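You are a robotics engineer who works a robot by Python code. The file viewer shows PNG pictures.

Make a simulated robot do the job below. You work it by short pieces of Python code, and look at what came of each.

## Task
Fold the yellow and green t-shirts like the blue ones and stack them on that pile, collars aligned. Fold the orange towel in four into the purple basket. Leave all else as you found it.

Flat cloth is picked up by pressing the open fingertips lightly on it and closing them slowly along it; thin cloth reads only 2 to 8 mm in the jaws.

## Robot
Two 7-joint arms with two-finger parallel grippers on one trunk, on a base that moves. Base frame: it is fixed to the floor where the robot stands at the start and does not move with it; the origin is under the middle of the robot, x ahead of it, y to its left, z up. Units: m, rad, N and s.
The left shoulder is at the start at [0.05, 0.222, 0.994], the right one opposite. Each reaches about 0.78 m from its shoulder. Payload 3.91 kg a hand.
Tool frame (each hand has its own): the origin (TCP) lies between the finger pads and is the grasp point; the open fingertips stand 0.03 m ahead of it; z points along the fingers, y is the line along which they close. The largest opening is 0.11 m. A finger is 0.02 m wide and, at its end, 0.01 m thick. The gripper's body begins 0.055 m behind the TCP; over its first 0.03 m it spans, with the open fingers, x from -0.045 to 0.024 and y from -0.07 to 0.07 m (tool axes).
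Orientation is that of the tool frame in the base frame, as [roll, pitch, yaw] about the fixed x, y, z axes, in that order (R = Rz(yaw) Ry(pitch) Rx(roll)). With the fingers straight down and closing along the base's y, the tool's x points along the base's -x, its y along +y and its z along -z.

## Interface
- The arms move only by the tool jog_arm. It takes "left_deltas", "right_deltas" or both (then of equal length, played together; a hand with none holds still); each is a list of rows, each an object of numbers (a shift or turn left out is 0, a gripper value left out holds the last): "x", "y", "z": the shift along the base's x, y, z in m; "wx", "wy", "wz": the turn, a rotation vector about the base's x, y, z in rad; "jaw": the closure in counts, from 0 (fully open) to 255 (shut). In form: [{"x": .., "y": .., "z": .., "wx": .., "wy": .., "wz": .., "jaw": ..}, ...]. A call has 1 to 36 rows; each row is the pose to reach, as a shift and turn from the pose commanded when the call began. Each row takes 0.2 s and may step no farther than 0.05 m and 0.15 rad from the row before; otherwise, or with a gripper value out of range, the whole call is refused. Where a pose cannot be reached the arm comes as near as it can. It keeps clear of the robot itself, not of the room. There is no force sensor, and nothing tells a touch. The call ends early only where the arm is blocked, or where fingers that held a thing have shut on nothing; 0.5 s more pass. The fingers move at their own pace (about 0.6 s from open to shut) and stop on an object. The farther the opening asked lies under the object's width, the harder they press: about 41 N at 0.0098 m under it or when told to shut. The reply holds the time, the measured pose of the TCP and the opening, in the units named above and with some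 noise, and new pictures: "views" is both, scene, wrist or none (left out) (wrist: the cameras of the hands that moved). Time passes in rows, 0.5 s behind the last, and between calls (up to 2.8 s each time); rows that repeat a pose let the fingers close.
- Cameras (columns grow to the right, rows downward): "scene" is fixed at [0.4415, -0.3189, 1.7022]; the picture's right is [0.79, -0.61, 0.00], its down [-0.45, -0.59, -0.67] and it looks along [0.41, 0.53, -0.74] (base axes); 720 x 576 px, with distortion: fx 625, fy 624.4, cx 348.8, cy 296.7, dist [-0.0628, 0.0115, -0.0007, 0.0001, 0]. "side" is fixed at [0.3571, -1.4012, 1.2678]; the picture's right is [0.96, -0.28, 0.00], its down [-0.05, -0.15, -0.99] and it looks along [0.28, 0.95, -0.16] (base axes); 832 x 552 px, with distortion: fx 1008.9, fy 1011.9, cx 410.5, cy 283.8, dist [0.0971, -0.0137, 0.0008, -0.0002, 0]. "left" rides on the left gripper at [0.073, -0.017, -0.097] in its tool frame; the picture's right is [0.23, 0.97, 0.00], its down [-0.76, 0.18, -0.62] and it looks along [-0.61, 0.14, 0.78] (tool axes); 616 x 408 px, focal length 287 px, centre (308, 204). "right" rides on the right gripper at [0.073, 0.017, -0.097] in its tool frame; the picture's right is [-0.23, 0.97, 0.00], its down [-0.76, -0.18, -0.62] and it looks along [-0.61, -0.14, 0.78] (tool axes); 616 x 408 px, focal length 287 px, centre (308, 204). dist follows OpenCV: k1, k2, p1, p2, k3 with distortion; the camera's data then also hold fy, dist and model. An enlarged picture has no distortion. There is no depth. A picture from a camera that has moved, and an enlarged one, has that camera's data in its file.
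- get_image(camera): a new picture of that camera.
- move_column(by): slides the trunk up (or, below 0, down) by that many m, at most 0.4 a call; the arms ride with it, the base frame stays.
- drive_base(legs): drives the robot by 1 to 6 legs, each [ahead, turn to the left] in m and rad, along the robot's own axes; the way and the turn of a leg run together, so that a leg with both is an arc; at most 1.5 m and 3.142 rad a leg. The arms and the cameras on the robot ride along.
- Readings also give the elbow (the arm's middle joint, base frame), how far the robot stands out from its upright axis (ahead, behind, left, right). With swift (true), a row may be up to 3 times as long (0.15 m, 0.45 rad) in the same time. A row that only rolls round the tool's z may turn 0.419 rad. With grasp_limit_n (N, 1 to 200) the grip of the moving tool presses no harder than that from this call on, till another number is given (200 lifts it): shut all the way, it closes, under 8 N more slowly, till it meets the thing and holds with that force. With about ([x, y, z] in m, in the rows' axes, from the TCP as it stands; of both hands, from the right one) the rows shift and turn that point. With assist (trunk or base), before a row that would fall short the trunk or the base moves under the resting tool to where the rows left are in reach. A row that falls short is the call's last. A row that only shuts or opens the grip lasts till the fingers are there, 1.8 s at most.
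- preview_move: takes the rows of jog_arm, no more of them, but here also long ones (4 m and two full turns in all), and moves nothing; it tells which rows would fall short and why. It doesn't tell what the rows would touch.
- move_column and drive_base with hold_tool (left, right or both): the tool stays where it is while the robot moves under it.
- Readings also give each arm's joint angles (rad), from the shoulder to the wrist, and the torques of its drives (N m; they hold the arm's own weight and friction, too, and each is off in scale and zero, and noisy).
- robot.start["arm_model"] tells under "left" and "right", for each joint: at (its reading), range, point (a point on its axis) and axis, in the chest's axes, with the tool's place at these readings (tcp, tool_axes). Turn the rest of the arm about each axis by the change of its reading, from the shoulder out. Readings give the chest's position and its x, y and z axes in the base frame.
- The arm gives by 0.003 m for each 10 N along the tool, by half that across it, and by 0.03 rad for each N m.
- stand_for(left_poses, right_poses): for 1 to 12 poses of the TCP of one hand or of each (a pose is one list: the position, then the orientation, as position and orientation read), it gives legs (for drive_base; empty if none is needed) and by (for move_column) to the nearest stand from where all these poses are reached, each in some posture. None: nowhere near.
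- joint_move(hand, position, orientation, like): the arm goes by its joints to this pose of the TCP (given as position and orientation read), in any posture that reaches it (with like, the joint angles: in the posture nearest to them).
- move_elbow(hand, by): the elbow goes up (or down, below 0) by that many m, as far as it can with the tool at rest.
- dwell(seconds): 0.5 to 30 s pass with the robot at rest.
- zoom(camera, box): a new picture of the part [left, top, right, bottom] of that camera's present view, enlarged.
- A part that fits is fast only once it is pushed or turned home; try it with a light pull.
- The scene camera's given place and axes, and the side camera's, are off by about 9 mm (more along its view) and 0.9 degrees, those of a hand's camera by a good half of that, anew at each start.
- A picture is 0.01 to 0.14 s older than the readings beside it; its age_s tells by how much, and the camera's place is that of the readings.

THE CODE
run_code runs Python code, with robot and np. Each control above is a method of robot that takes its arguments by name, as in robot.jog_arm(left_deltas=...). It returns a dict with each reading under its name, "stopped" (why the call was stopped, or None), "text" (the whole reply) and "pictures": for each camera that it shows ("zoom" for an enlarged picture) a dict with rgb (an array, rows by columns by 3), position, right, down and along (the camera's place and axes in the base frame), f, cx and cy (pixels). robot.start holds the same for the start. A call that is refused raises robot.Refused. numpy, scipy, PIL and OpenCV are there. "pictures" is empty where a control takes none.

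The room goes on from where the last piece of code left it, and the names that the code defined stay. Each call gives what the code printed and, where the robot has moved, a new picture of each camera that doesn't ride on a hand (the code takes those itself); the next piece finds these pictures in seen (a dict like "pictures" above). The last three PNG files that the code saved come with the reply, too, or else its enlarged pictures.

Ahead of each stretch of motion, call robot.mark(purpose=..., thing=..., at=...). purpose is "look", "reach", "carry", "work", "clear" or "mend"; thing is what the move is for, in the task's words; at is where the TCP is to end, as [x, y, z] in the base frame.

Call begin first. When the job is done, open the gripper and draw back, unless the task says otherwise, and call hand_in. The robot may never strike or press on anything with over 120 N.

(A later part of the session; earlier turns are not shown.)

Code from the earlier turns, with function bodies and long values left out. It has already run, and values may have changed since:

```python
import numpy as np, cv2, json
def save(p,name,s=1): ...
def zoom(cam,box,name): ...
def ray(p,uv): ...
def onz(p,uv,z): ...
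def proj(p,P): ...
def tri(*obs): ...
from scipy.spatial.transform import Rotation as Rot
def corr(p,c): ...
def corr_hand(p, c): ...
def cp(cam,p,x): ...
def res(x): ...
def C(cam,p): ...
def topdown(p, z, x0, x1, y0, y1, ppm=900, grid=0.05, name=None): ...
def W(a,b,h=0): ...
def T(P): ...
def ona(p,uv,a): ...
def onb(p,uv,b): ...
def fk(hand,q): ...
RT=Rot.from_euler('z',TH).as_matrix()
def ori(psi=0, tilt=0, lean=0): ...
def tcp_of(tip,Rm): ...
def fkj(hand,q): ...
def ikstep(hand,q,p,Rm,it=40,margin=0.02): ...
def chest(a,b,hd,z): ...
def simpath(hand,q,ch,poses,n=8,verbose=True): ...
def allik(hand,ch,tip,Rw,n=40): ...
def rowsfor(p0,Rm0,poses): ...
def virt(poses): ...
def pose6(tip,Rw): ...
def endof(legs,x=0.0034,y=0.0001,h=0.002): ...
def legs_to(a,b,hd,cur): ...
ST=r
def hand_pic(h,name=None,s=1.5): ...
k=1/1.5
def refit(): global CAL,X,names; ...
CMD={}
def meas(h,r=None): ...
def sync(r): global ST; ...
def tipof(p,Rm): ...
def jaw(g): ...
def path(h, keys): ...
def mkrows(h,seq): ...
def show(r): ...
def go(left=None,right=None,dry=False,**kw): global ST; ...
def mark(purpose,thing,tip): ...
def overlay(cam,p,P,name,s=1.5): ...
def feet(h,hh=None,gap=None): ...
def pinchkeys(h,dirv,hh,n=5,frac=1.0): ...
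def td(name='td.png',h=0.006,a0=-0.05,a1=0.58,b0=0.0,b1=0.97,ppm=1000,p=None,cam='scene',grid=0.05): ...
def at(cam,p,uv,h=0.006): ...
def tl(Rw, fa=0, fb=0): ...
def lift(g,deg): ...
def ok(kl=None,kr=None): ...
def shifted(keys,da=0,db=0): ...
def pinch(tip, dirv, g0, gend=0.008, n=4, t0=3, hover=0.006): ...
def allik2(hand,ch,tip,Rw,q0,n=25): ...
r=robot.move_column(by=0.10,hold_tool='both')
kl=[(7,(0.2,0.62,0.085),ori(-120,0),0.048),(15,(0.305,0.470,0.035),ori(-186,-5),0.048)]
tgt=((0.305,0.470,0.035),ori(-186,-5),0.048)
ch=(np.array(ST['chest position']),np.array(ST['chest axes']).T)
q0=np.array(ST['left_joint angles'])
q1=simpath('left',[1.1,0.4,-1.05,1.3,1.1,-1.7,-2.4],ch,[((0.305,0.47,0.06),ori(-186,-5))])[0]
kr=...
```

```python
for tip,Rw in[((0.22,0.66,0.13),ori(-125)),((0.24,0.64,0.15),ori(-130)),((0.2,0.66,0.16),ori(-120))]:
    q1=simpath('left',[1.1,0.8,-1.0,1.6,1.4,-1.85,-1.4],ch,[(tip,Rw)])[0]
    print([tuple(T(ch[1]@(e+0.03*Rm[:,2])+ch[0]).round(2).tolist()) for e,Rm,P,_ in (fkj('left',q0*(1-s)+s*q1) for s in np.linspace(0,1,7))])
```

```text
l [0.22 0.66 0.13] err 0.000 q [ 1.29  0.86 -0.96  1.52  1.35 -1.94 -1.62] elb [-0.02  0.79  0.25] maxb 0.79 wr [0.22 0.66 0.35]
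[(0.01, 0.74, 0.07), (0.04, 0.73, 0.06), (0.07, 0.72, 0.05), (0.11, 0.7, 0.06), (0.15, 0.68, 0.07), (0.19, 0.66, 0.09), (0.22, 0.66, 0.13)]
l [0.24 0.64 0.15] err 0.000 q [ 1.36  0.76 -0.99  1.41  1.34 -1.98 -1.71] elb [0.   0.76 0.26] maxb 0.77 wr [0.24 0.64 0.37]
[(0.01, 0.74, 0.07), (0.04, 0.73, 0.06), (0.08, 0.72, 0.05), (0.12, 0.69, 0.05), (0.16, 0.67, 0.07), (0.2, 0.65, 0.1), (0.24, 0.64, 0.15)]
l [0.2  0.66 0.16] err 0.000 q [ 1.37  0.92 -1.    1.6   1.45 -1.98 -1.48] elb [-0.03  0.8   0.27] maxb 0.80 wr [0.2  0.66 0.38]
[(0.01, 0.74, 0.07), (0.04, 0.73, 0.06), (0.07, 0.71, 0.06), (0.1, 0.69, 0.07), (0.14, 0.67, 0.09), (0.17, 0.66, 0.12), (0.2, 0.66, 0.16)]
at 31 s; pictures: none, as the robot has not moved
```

```python
def jmove(h,tip,Rw,like):
    p=pose6(tip,Rw); r=robot.joint_move(hand=h,position=p[:3],orientation=p[3:],like=[float(v) for v in like]); sync(r); show(r); return r
mark('reach','yellow t-shirt',(0.305,0.47,0.01))
r=jmove('left',(0.22,0.66,0.13),ori(-125),[1.2,0.85,-0.9,1.52,1.33,-1.96,-1.6])
kl=[(9,(0.305,0.470,0.035),ori(-186,-5),0.048)]
kr=[(7,(0.13,0.475,0.05),ori(-145,-20),0.048),(13,(0.177,0.486,0.035),ori(-186,-25),0.048)]
kl=[(7,(0.29,0.56,0.08),ori(-165,-3),0.048),(13,(0.305,0.470,0.035),ori(-186,-5),0.048)]
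print(ok(kl,kr))
```

```text
t 35.2 stopped None
left tip [0.2195 0.6599 0.1301] cmd [0.2195 0.6599 0.1301] gap 0.034 elb [-0.02  0.79  0.25] q [ 1.29  0.87 -0.98  1.52  1.36 -1.93 -1.62] tq [8.19, 1.03, 7.6, 0.56, -0.07, 0.07, 0.0]
right tip [0.1021 0.4648 0.0702] cmd [0.1021 0.4648 0.0702] gap 0.0303 elb [0.05 0.2  0.4 ] q [ 1.96 -0.2  -2.01  1.44 -1.09  1.15 -0.13] tq [12.01, 3.63, 4.79, -1.13, 0.08, -0.08, 0.26]
chest [-0.27   0.349  0.298]
True
at 35 s; pictures: scene, side
```

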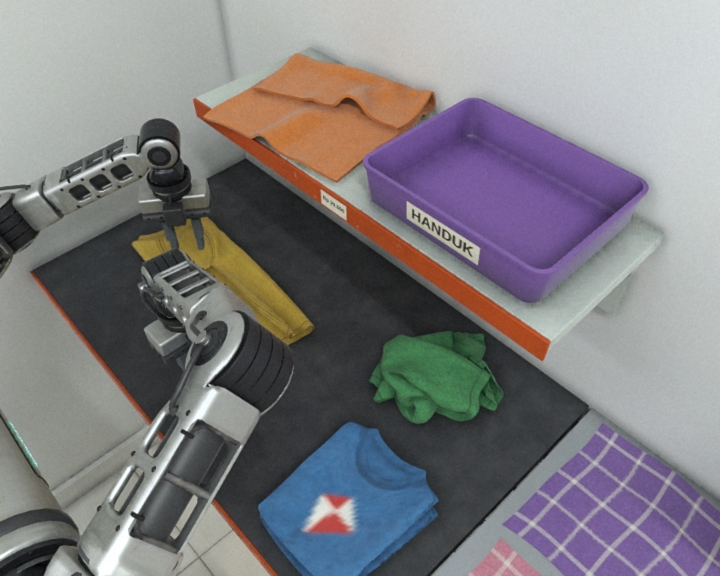

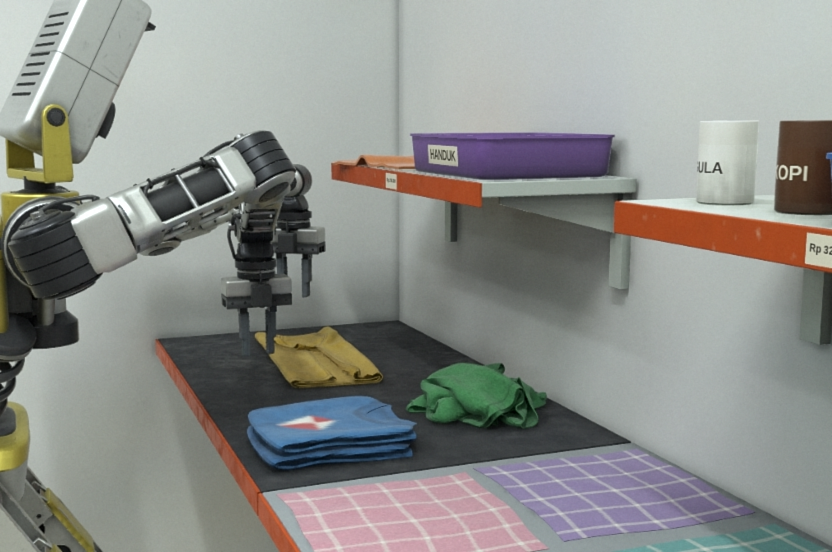

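```python
BOX={'shelf':((0.305,0.012,0.351),(0.56,0.686,0.384)),'brL':((0.33,0.62,0.30),(0.56,0.66,0.36)),'brLw':((0.525,0.62,0.22),(0.56,0.66,0.36)),'brR':((0.33,0.015,0.30),(0.56,0.055,0.36)),
     'basket':((0.32,0.04,0.38),(0.55,0.36,0.455)),'back':((0.552,-2,-1),(1,2,2)),'sidewall':((-2,0.968,-1),(1,2,2)),'shelf2':((0.305,-1.2,0.351),(0.56,-0.28,0.50))}
def dbox(p,bx): return np.linalg.norm(np.maximum(np.maximum(np.array(bx[0])-p,p-np.array(bx[1])),0))
def clear(h,seq,skip=()):
    c=np.array(ST['chest position']);Rc=np.array(ST['chest axes']).T; q=np.array(ST[h+'_joint angles']); best={}
    sy=-0.017 if h=='left' else 0.017
    for i,(p,Rm,g) in enumerate(seq):
        q,er,P=ikstep(h,q,Rc.T@(p-c),Rc.T@Rm,it=15); el=Rc@P[3]+c; wr=p-0.19*Rm[:,2]
        S=[('wrist',wr,0.052),('flange',p-0.13*Rm[:,2],0.042),('cam',p+Rm@np.array([0.08,sy,-0.105]),0.025),('elbow',el,0.075)]+[('fore',wr+(el-wr)*s,0.045) for s in(.2,.4,.6,.8)]
        S+=[('body',p+Rm@np.array([x,y,z]),0.0) for x in(-0.045,0.024) for y in(-0.07,0.07) for z in(-0.055,-0.11)]
        for n,pt,rad in S:
            t=T(pt)
            for bn,bx in BOX.items():
                if bn in skip: continue
                d=dbox(t,bx)-rad
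                if d<best.get(bn,(9,))[0]: best[bn]=(round(float(d),3),n,i+1)
            d=t[2]-rad-0.003
            if t[0]>-rad and d<best.get('table',(9,))[0]: best['table']=(round(float(d),3),n,i+1)
    return {a:b for a,b in best.items() if b[0]<0.04}
_ok=ok
def ok(kl=None,kr=None,skip=(),mind=0.008):
    g=_ok(kl,kr)
    for h,k_ in(('left',kl),('right',kr)):
        if k_:
            c=clear(h,path(h,k_),skip)
            if c: print(h,'near',c)
            if c and min(v[0] for v in c.values())<mind: g=False
    return g
kl=[(6,(0.265,0.575,0.06),ori(-155,-5),0.048),(13,(0.305,0.470,0.035),ori(-186,-5),0.048)]
if ok(kl,kr):
    r=go(kl,kr)
    pl=hand_pic('left'); pr=hand_pic('right')
    overlay('left',pl,feet('left',0.011),'l.png'); overlay('right',pr,feet('right',0.011),'r.png')
```

```text
left near {'shelf': (0.028, 'wrist', 2)}
t 38.3 stopped None
left tip [0.3049 0.4703 0.0353] cmd [0.305 0.47  0.035] gap 0.0462 elb [0.06 0.65 0.23] q [ 1.33  0.33 -1.27  1.11  1.21 -1.6  -2.52] tq [9.93, -0.97, 6.99, 1.45, -0.12, 0.18, 0.07]
right tip [0.177  0.4862 0.0354] cmd [0.177 0.486 0.035] gap 0.0483 elb [0.05 0.23 0.35] q [ 1.78 -0.3  -2.01  1.35 -1.7   1.21  1.82] tq [12.74, 2.71, 4.24, -0.18, -0.16, 0.0, 0.25]
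chest [-0.27   0.349  0.298]
at 38 s; pictures: scene, side, l.png, r.png
```

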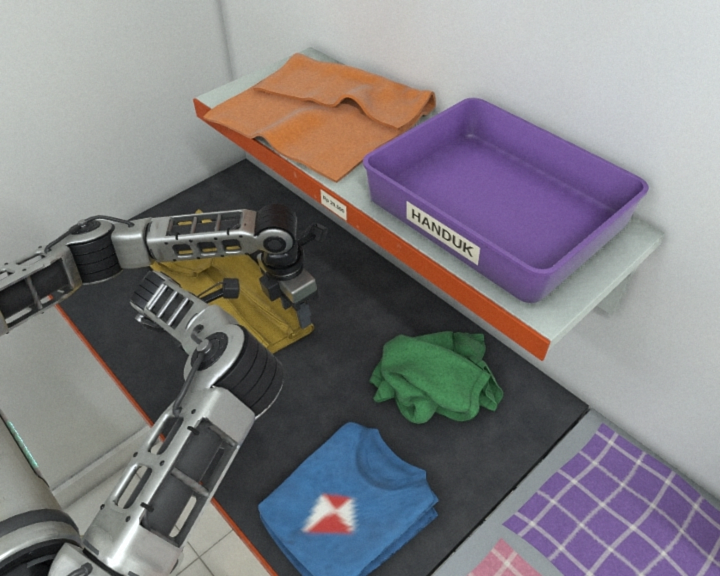

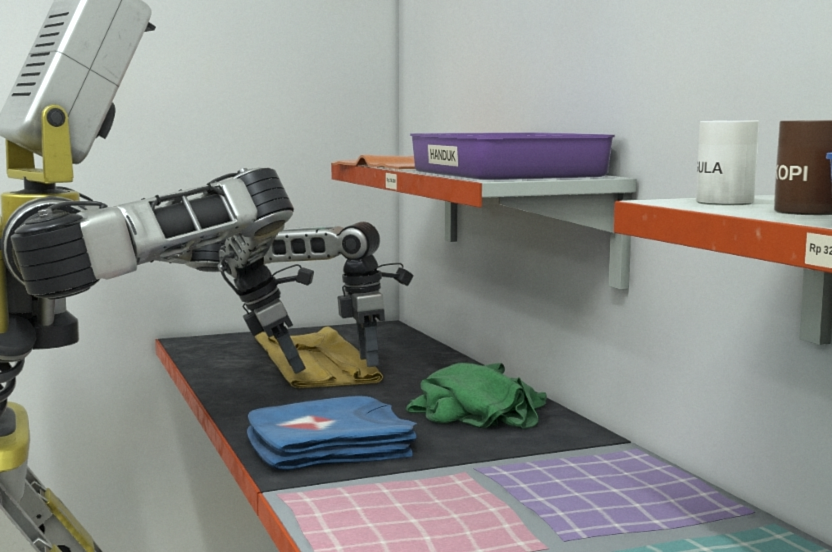

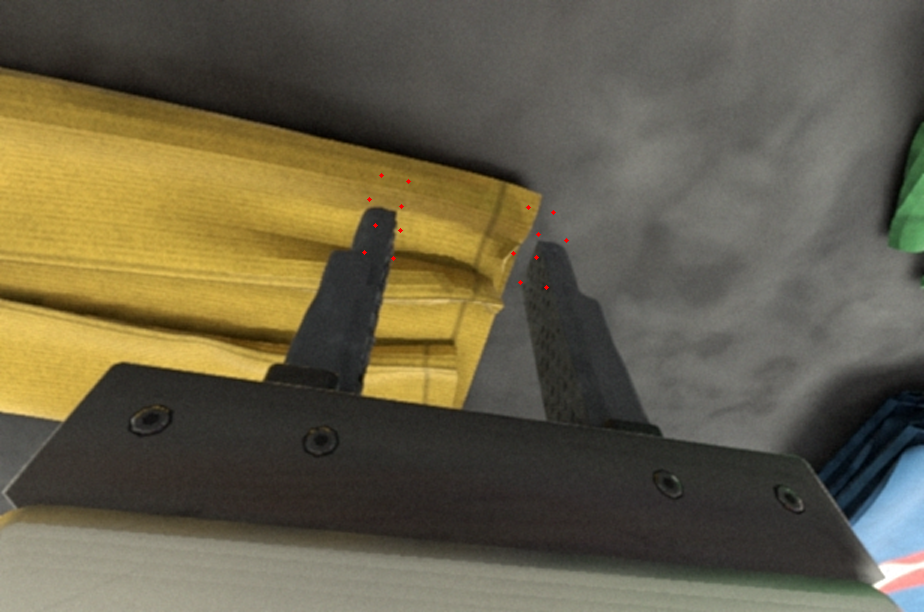

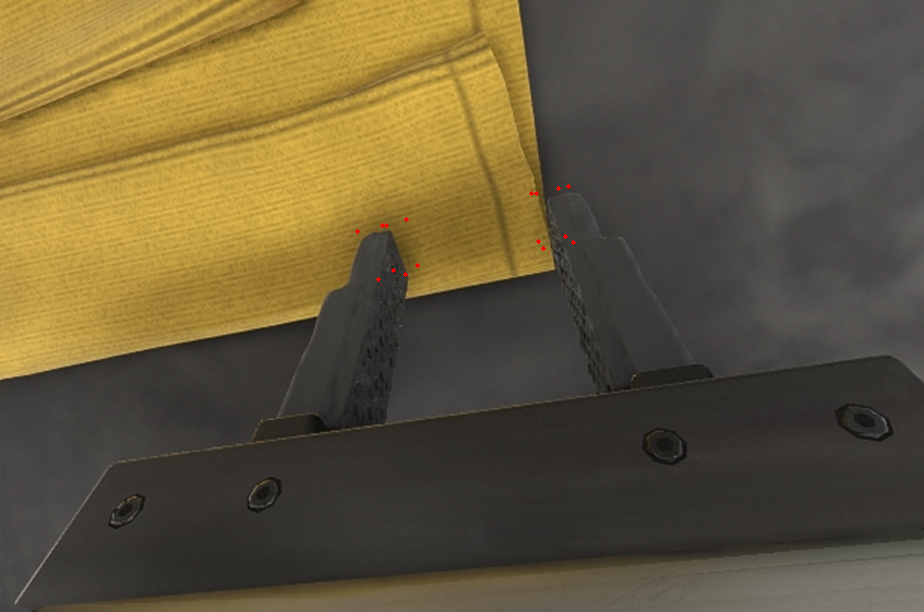

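```python
mark('work','yellow t-shirt',(0.307,0.495,0.008))
ax=np.array([0.10,0.995])
kl=pinch((0.306,0.477,0.0068),ax,0.047,gend=0.012); kr=pinch((0.178,0.489,0.0088),ax,0.048,gend=0.012)
kr[0]=(kr[0][0],kr[0][1],ori(-186,-18),kr[0][3])
if ok(kl,kr):
    r=go(kl,kr)
    zoom('side',[240,290,440,410],'z.png'); pl=hand_pic('left','l.png'); pr=hand_pic('right','r.png');
```

```text
t 40.5 stopped None
left tip [0.3078 0.4941 0.0087] cmd [0.3077 0.4944 0.0068] gap 0.0068 elb [0.05 0.66 0.22] q [ 1.28  0.38 -1.27  1.1   1.2  -1.54 -2.57] tq [8.49, 0.54, 5.48, 0.98, -0.08, 0.06, 0.04]
right tip [0.1798 0.5066 0.0111] cmd [0.1798 0.5069 0.0088] gap 0.0065 elb [0.05 0.25 0.32] q [ 1.67 -0.36 -1.99  1.13 -1.61  1.21  1.64] tq [11.05, 1.1, 3.12, 0.0, 0.02, -0.22, 0.27]
chest [-0.271  0.349  0.298]
at 42 s; pictures: scene, side, z.png, l.png, r.png
```

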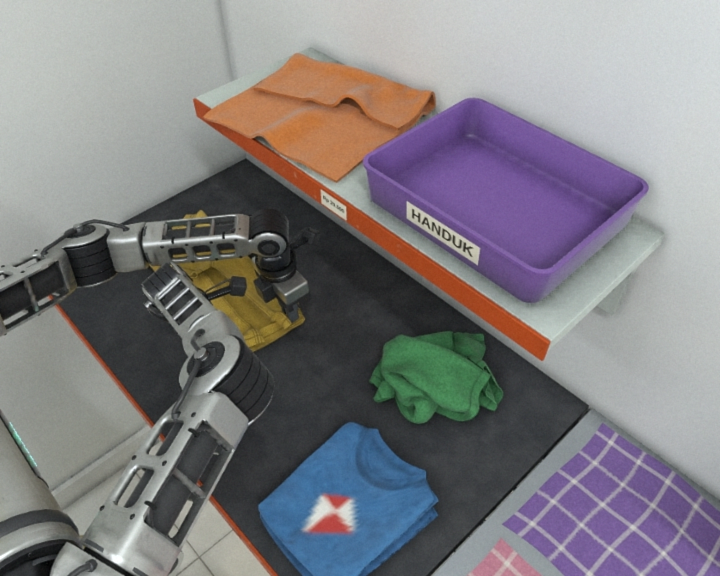

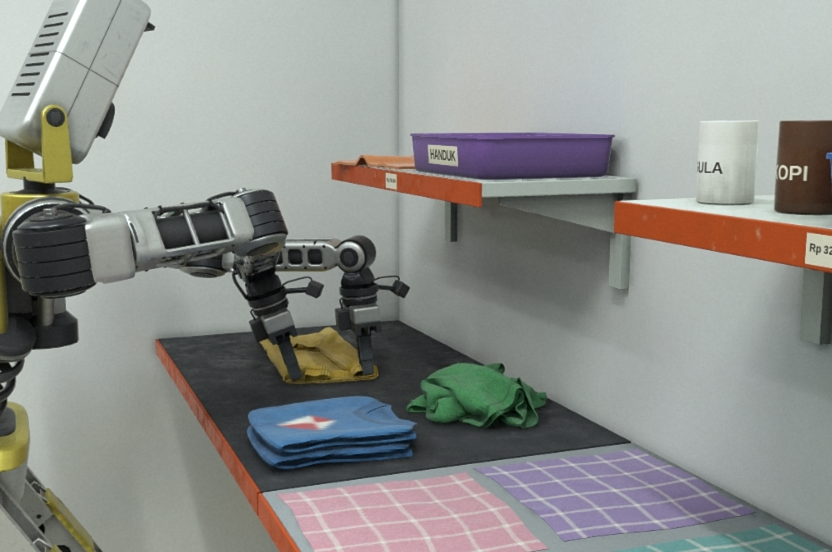

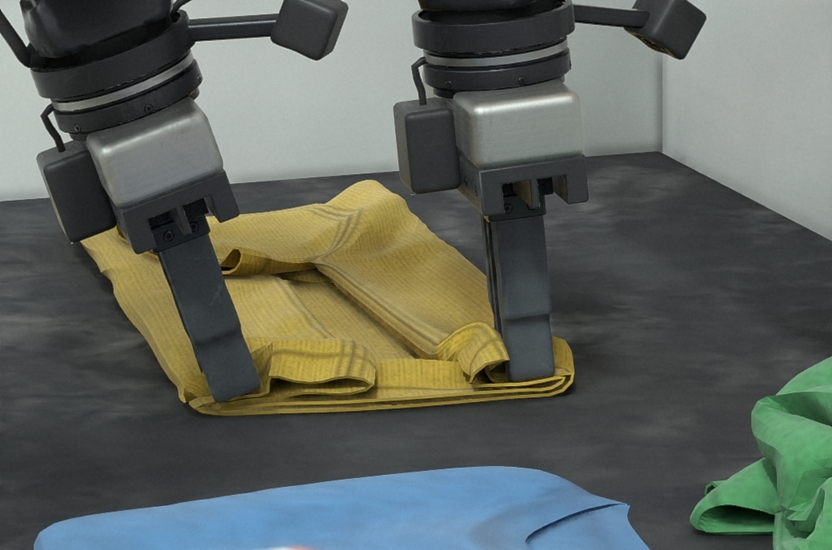

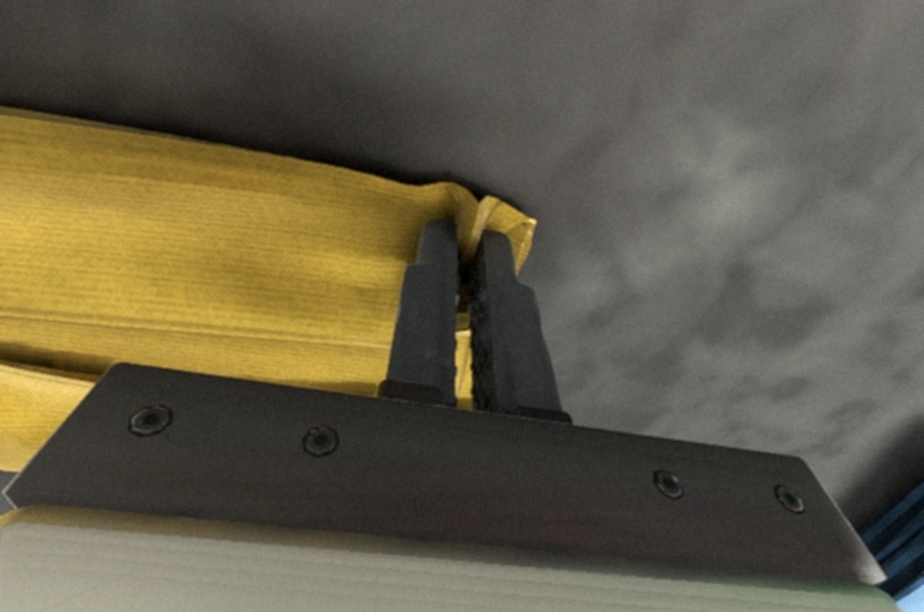

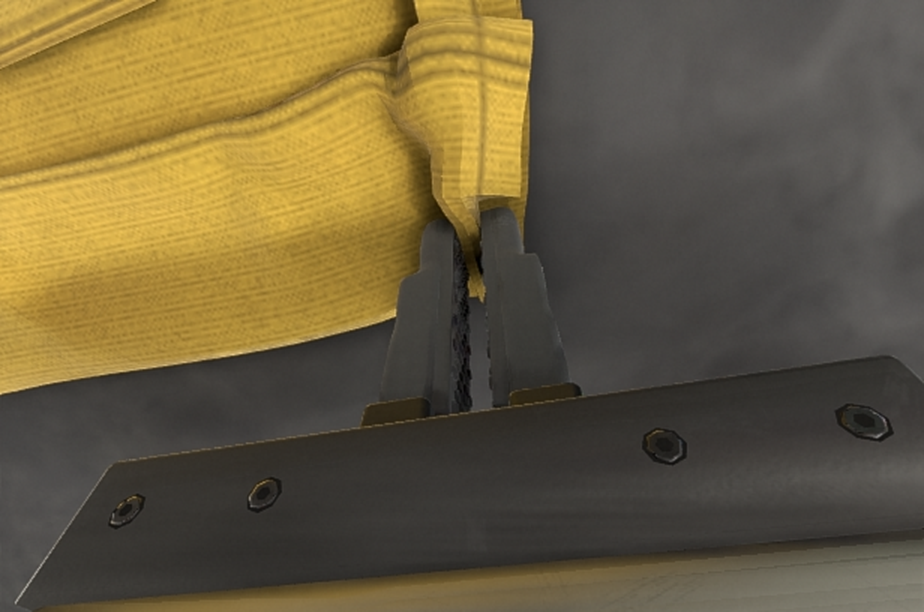

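```python
def pair(mid,ang,sep):
    # ang: degrees by which the strip's axis (+b) is turned counter-clockwise; returns far (left) and near (right) tips
    u=np.array([np.cos(np.radians(ang)),np.sin(np.radians(ang)),0]); m=np.array(mid,float)
    return m+u*sep/2, m-u*sep/2
def two(keys,sep,tl_=-5,tr_=-18):
    kl=[];kr=[]
    for kk in keys:
        t,mid,ang=kk[:3]; ex=kk[3] if len(kk)>3 else {}
        a,b=pair(mid,ang,ex.get('sep',sep))
        f=lambda tt: Rot.from_rotvec(np.radians(ex.get('lean',0))*(RT@np.array([np.cos(np.radians(ang)),np.sin(np.radians(ang)),0]))).as_matrix()@ori(-180+ang,tt)
        kl.append((t,a,f(ex.get('tl',tl_)),ex.get('gap'))); kr.append((t,b+[0,0,0.002],f(ex.get('tr',tr_)),ex.get('gap')))
    return kl,kr
mark('work','yellow t-shirt',(0.22,0.24,0.13))
kl,kr=two([(3,(0.238,0.475,0.04),-6),(8,(0.205,0.37,0.085),-7),(14,(0.160,0.25,0.13),-8)],0.1285)
if ok(kl,kr):
    r=go(kl,kr)
    zoom('side',[220,250,440,430],'z.png'); td(b0=0.1,b1=0.8,a1=0.45,h=0.009,ppm=1300);
```

```text
left near {'shelf': (0.02, 'wrist', 8)}
t 46.7 stopped None
left tip [0.2241 0.2419 0.13  ] cmd [0.2236 0.2411 0.13  ] gap 0.0068 elb [0.07 0.49 0.29] q [ 1.51 -0.22 -1.24  0.95  1.24 -1.76 -2.17] tq [9.5, -0.87, 6.23, 0.98, -0.02, 0.12, -0.02]
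right tip [0.0976 0.259  0.1319] cmd [0.0964 0.2589 0.132 ] gap 0.0065 elb [ 0.01 -0.01  0.43] q [ 2.1   0.53 -1.92  2.24 -1.57  1.31  1.82] tq [10.18, 1.49, 4.17, -0.43, -0.28, -0.03, 0.21]
chest [-0.27   0.349  0.298]
at 47 s; pictures: scene, side, z.png, td.png
```

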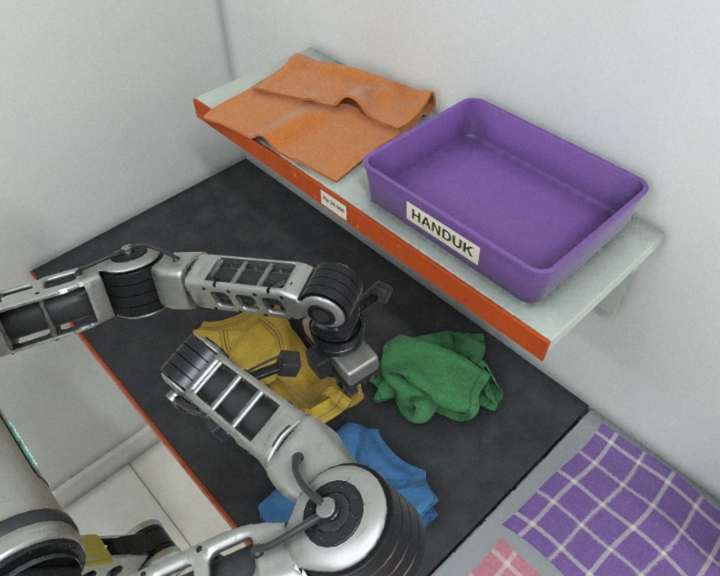

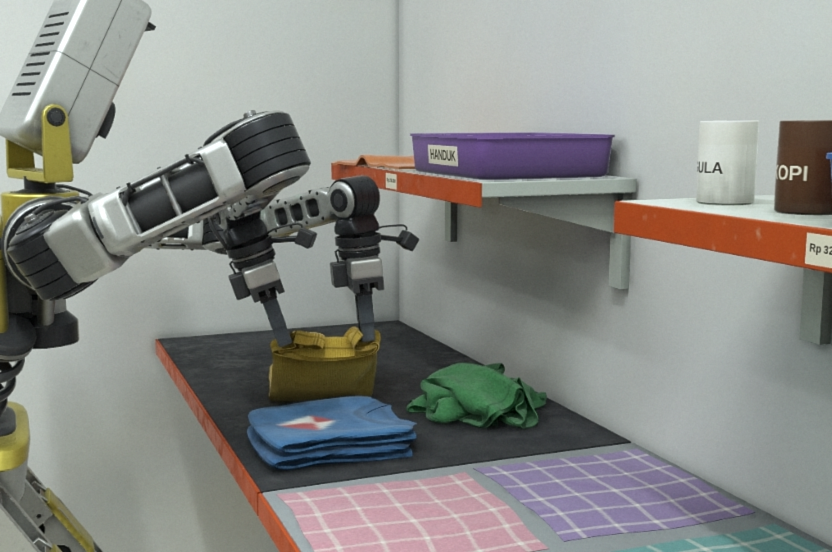

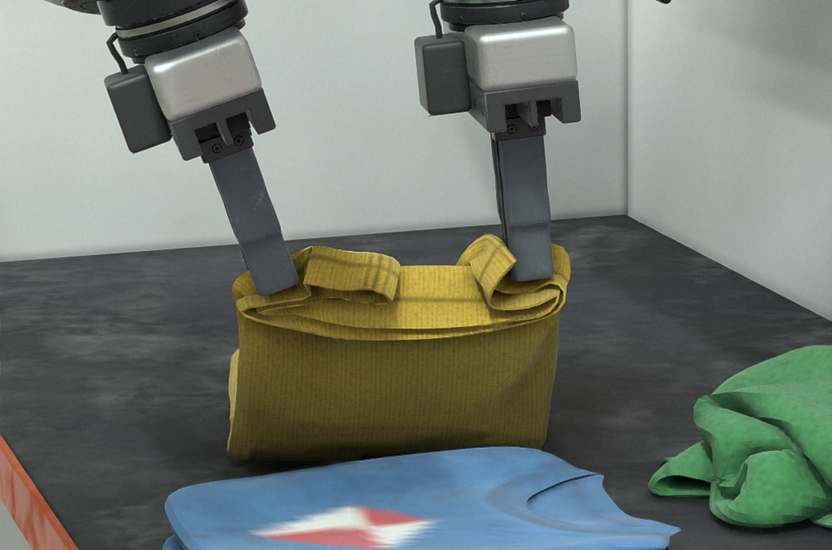

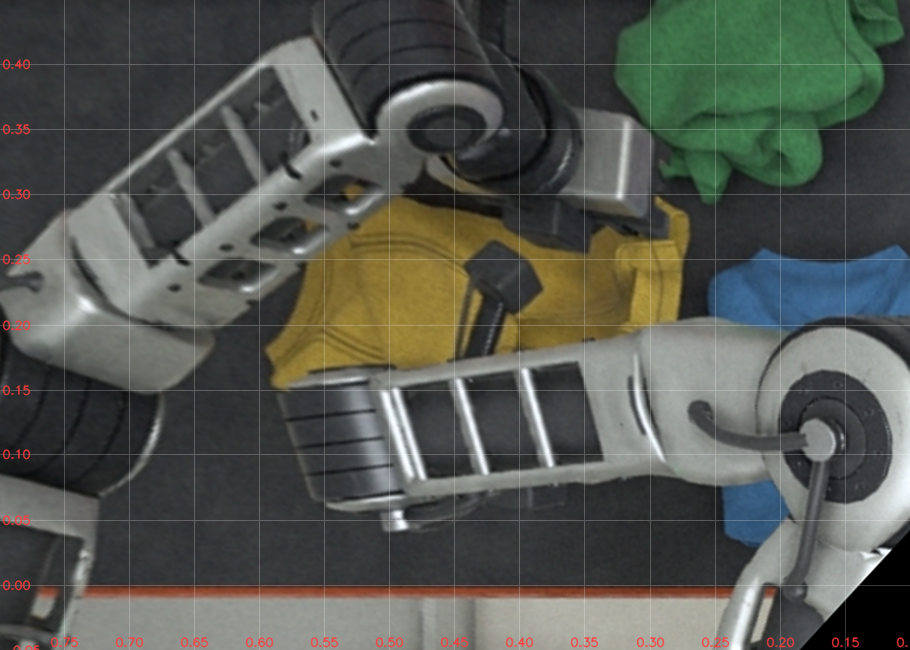

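```python
pl=hand_pic('left','l.png'); pr=hand_pic('right','r.png')
td('td2.png',h=0.009,a0=0.0,a1=0.45,b0=0.2,b1=0.7,ppm=1600,cam='left',p=pl);
```

```text
at 47 s; pictures: l.png, r.png, td2.png
```

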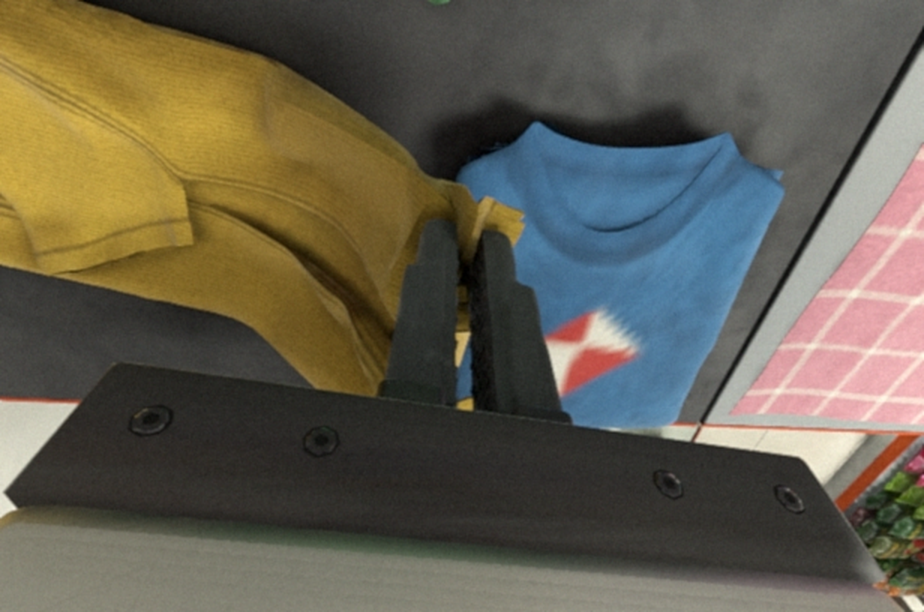

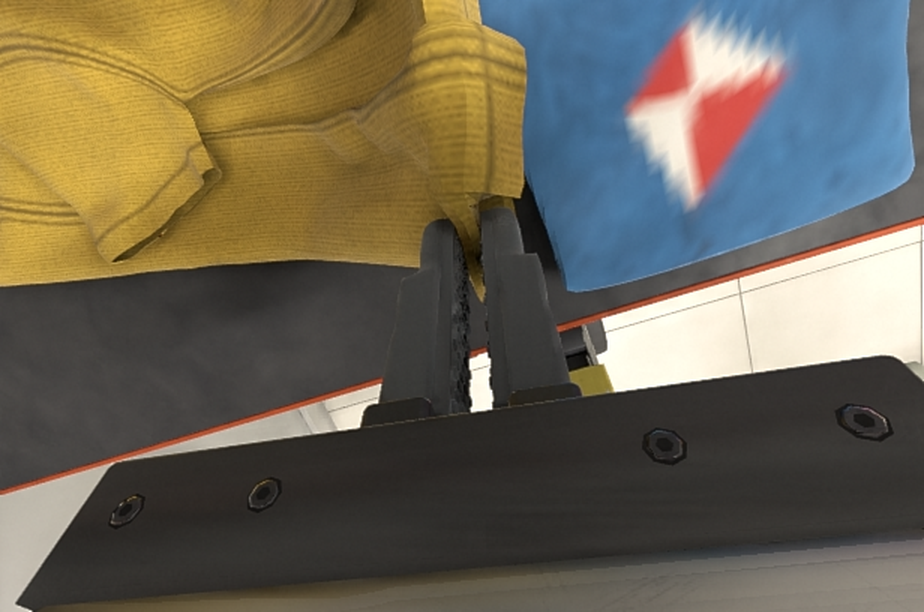

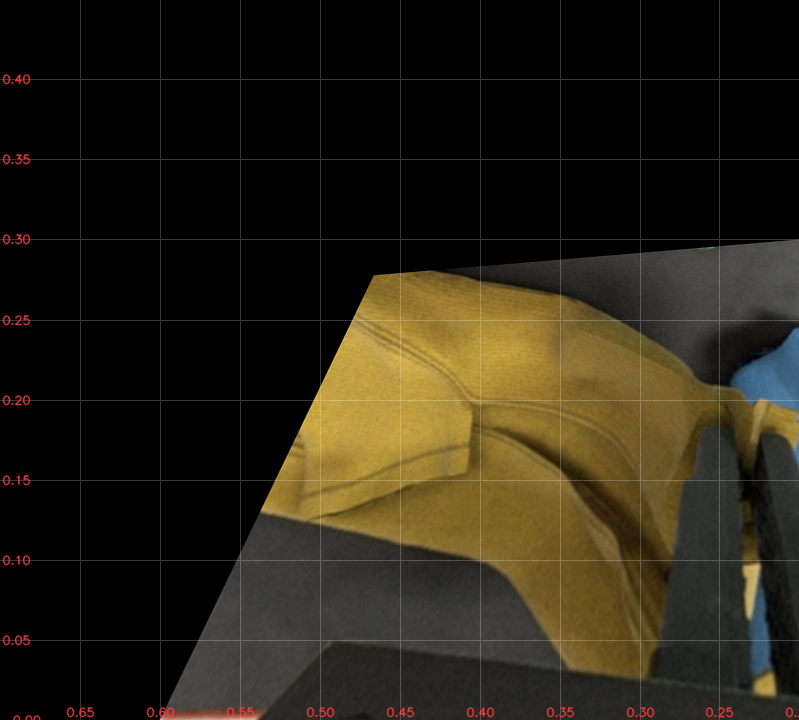

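```python
ang=-12.5
def uv(u,v,h,ang_=None):
    a_=np.radians(ang if ang_ is None else ang_); return (u*np.cos(a_)-v*np.sin(a_),u*np.sin(a_)+v*np.cos(a_),h)
mark('work','yellow t-shirt',(0.273,0.494,0.036))
kl,kr=two([(3,uv(0.099,0.33,0.138),-11),(6,uv(0.096,0.40,0.132),-12.5),(10,uv(0.096,0.485,0.088),-12.5),(14,uv(0.096,0.542,0.036),-12.5)],0.1285)
if ok(kl,kr):
    r=go(kl,kr)
    zoom('side',[240,300,420,420],'z.png'); pl=hand_pic('left','l.png'); pr=hand_pic('right','r.png');
```

```text
left near {'shelf': (0.021, 'wrist', 8)}
t 50.0 stopped None
left tip [0.2745 0.495  0.0362] cmd [0.2738 0.4945 0.036 ] gap 0.0068 elb [0.04 0.69 0.22] q [ 1.27  0.47 -1.23  1.34  1.22 -1.63 -2.57] tq [9.42, 0.14, 7.18, 1.39, -0.13, 0.15, 0.03]
right tip [0.149  0.5218 0.0377] cmd [0.1483 0.5223 0.038 ] gap 0.0065 elb [0.04 0.26 0.33] q [ 1.72 -0.41 -1.92  1.16 -1.59  1.32  1.81] tq [12.67, 2.9, 3.76, -0.4, -0.34, -0.14, 0.27]
chest [-0.27   0.349  0.298]
at 52 s; pictures: scene, side, z.png, l.png, r.png
```

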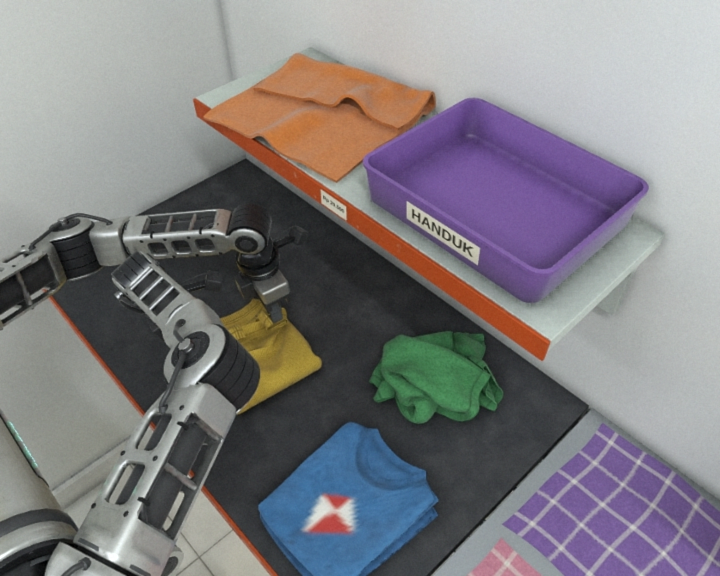

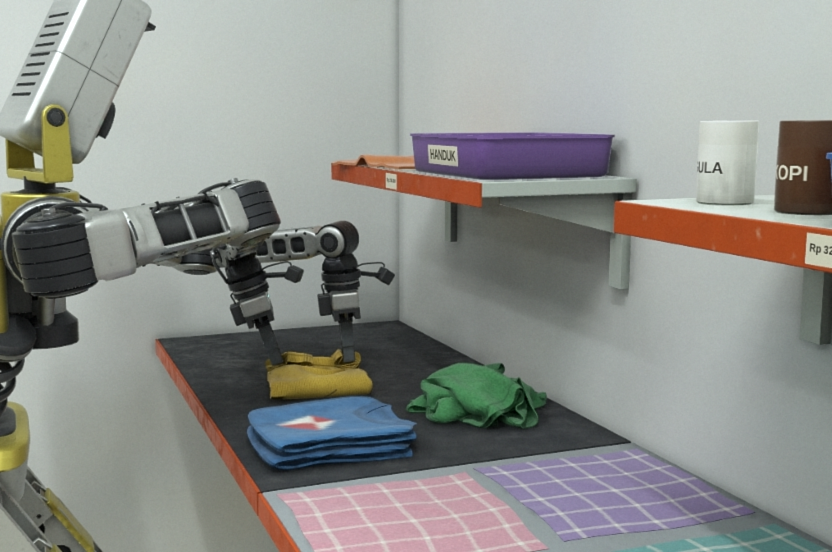

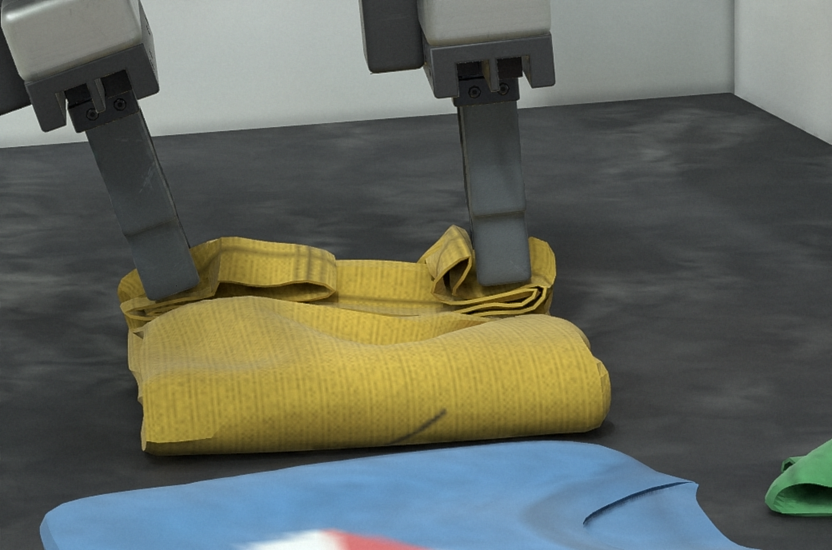

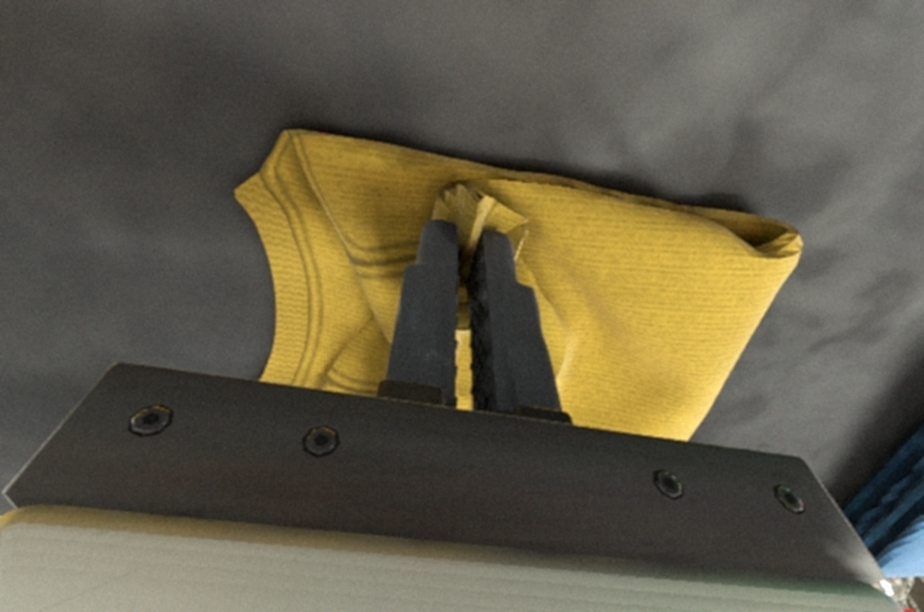

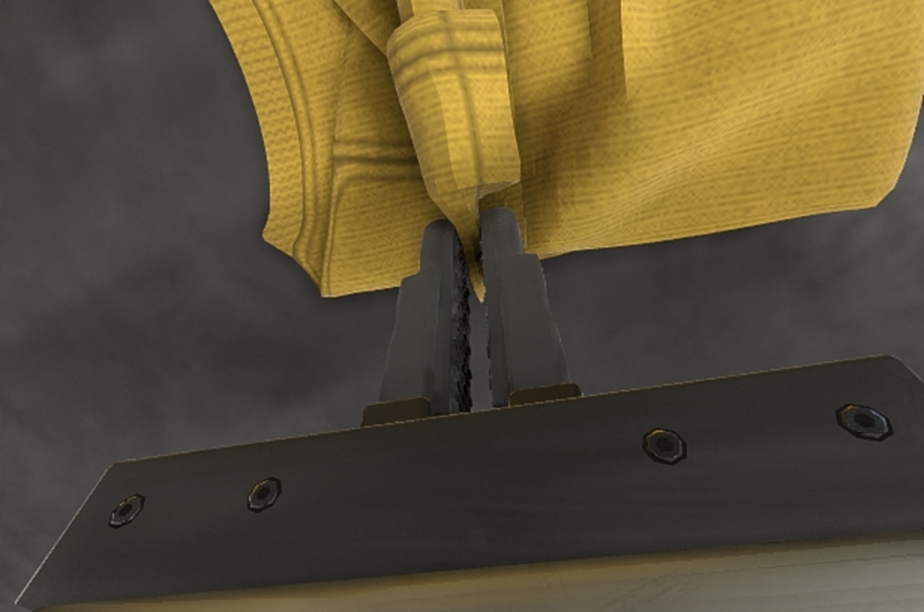

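```python
def touv(P,ang_=None):
    a_=np.radians(ang if ang_ is None else ang_); return np.array([P[0]*np.cos(a_)+P[1]*np.sin(a_),-P[0]*np.sin(a_)+P[1]*np.cos(a_),P[2]]).round(3)
for n,p_,cam,px,h in[('cornerF',pl,'left',(286,130),0.009),('tipF',pl,'left',(235,191),0.012),('foldF',pl,'left',(800,243),0.018),('fold',pl,'left',(690,440),0.02),('cornerN',pr,'right',(324,297),0.009),('tipN',pr,'right',(263,236),0.012),('foldN',pr,'right',(885,200),0.018),('neck',pl,'left',(274,300),0.007)]:
    print(n,touv(at(cam,p_,(px[0]*k,px[1]*k),h)))
print(touv(tipof(*CMD['left'])),touv(tipof(*CMD['right'])))
```

```text
cornerF [0.178 0.61  0.009]
tipF [0.153 0.627 0.012]
foldF [0.182 0.413 0.018]
fold [0.069 0.397 0.02 ]
cornerN [0.014 0.61  0.009]
tipN [0.045 0.625 0.012]
foldN [0.014 0.4   0.018]
neck [0.103 0.616 0.007]
[0.16  0.542 0.036] [0.032 0.542 0.038]
at 52 s; pictures: none, as the robot has not moved
```

```python
mark('clear','yellow t-shirt',(0.29,0.58,0.07))
def lk(t,v,h,gap,u=0.096):
    ln=np.degrees(np.arcsin((v-0.54)/0.22)); return (t,uv(u,v,h+(lift(gap,ln) if gap else 0)),ang,dict(lean=ln,gap=gap))
kl,kr=two([lk(2,0.556,0.035,0.0),lk(3,0.561,0.034,0.02),lk(4,0.571,0.033,0.036),lk(6,0.598,0.032,0.036),lk(8,0.628,0.031,0.036),lk(9,0.634,0.04,0.036),lk(11,0.62,0.07,0.05)],0.1285)
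if ok(kl,kr):
    r=go(kl,kr)
    zoom('side',[240,300,420,420],'z.png'); pl=hand_pic('left','l.png'); pr=hand_pic('right','r.png');
```

```text
left near {'shelf': (0.03, 'wrist', 11)}
t 54.8 stopped None
left tip [0.291  0.5713 0.082 ] cmd [0.2906 0.5706 0.082 ] gap 0.05 elb [0.05 0.7  0.26] q [ 1.41  0.5  -1.35  1.35  1.04 -1.81 -2.61] tq [9.8, -1.15, 7.48, 0.33, -0.28, -0.08, 0.01]
right tip [0.1663 0.5986 0.0846] cmd [0.1652 0.5984 0.084 ] gap 0.05 elb [0.05 0.26 0.33] q [ 1.72 -0.39 -1.8   1.16 -1.75  1.08  1.93] tq [12.41, 2.57, 4.86, -0.08, -0.25, -0.31, 0.24]
chest [-0.27   0.349  0.298]
at 55 s; pictures: scene, side, z.png, l.png, r.png
```

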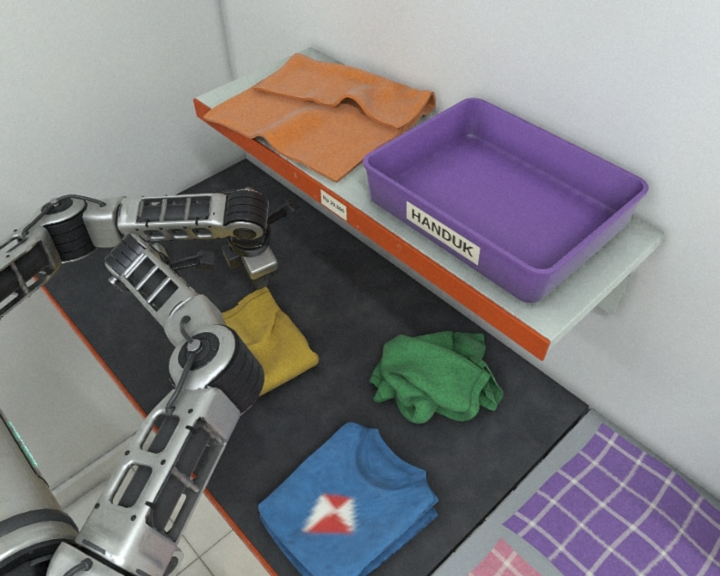

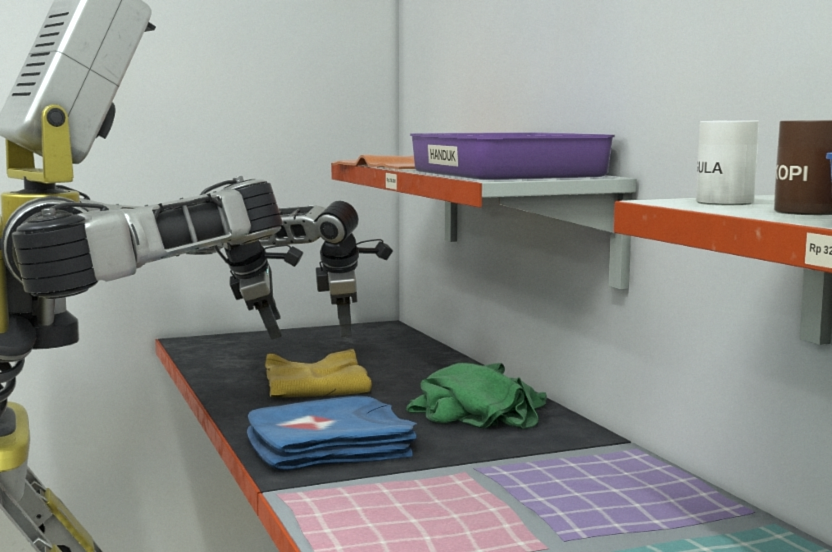

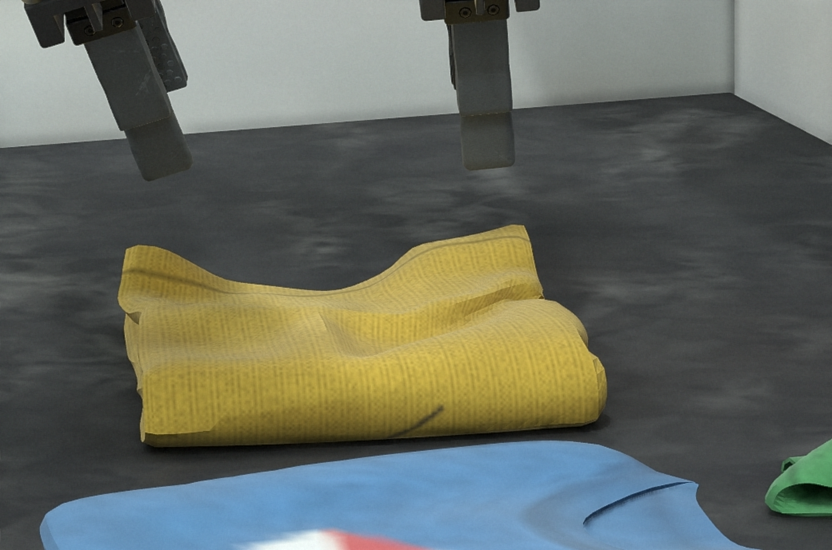

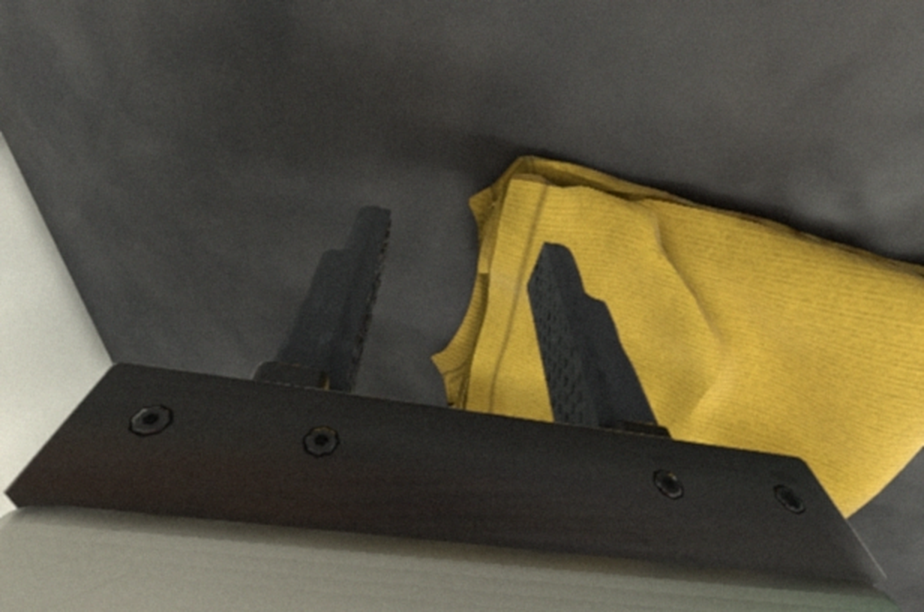

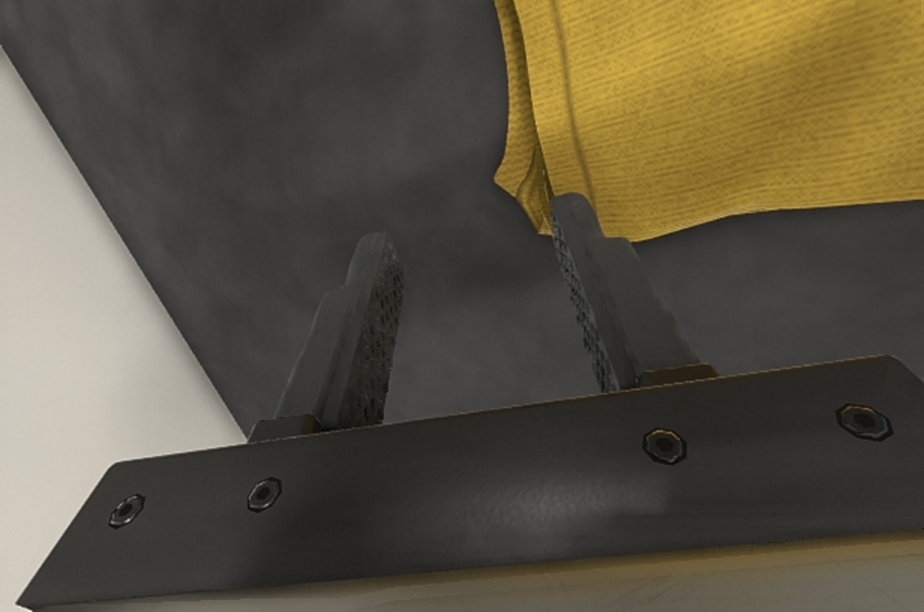

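```python
for n,p_,cam,px,h in[('cornerF',pl,'left',(521,156),0.009),('hemF',pl,'left',(510,180),0.03),('tipF',pl,'left',(469,199),0.012),('tipN',pl,'left',(431,358),0.012),('hemmid',pl,'left',(476,350),0.018),('cornerN',pr,'right',(540,235),0.009),('tipN',pr,'right',(494,181),0.012),('hemN',pr,'right',(548,190),0.028),('side',pr,'right',(900,200),0.012)]:
    print(n,touv(at(cam,p_,(px[0]*k,px[1]*k),h)))
c_=C('scene',robot.get_image(camera='scene')['pictures']['scene']); zz=zoom('scene',[215,270,335,400],'z2.png')
for tr in(-18,-12):
  for v in(0.555,0.565,0.572):
    kl,kr=two([(6,uv(0.096,v,0.04),ang,dict(gap=0.058,tr=tr,tl=0)),(8,uv(0.096,v,0.014),ang,dict(tr=tr,tl=0))],0.1285)
    print(tr,v,ok(kl,kr))
```

```text
cornerF [0.178 0.623 0.009]
hemF [0.172 0.622 0.03 ]
tipF [0.152 0.642 0.012]
tipN [0.047 0.641 0.012]
hemmid [0.072 0.615 0.018]
cornerN [0.013 0.62  0.009]
tipN [0.042 0.636 0.012]
hemN [0.037 0.606 0.028]
side [0.012 0.491 0.012]
left near {'shelf': (0.027, 'wrist', 2)}
-18 0.555 True
right hand would fall short: row 6, 7, 8 (row 6: joint 2 at its end (1 is at the shoulder); short by 0.008 m and 0.052 rad; no clear posture reaches the last pose from here; it does with the tool turned by [0.244, -0.035, 0.087] rad about the base axes; with assist the robot looks for a place from which the rows are in reach)
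left near {'shelf': (0.027, 'wrist', 2)}
-18 0.565 False
right hand would fall short: row 5, 6, 7, 8 (row 5: joint 2 at its end (1 is at the shoulder); short by 0.006 m and 0.035 rad; no clear posture reaches the last pose from here; it does with the tool turned by [0.244, -0.035, 0.087] rad about the base axes; with assist the robot looks for a place from which the rows are in reach)
left near {'shelf': (0.026, 'wrist', 2)}
-18 0.572 False
left near {'shelf': (0.027, 'wrist', 2)}
-12 0.555 True
right hand would fall short: row 6, 7, 8 (row 6: joint 2 at its end (1 is at the shoulder); short by 0.007 m and 0.052 rad; no clear posture reaches the last pose from here; it does with the tool turned by [0.262, -0.035, 0.052] rad about the base axes; with assist the robot looks for a place from which the rows are in reach)
left near {'shelf': (0.027, 'wrist', 2)}
-12 0.565 False
right hand would fall short: row 5, 6, 7, 8 (row 5: joint 2 at its end (1 is at the shoulder); short by 0.004 m and 0.035 rad; no clear posture reaches the last pose from here; it does with the tool turned by [0.262, -0.035, 0.052] rad about the base axes; with assist the robot looks for a place from which the rows are in reach)
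left near {'shelf': (0.026, 'wrist', 2)}
-12 0.572 False
at 55 s; pictures: scene, side, z2.png
```

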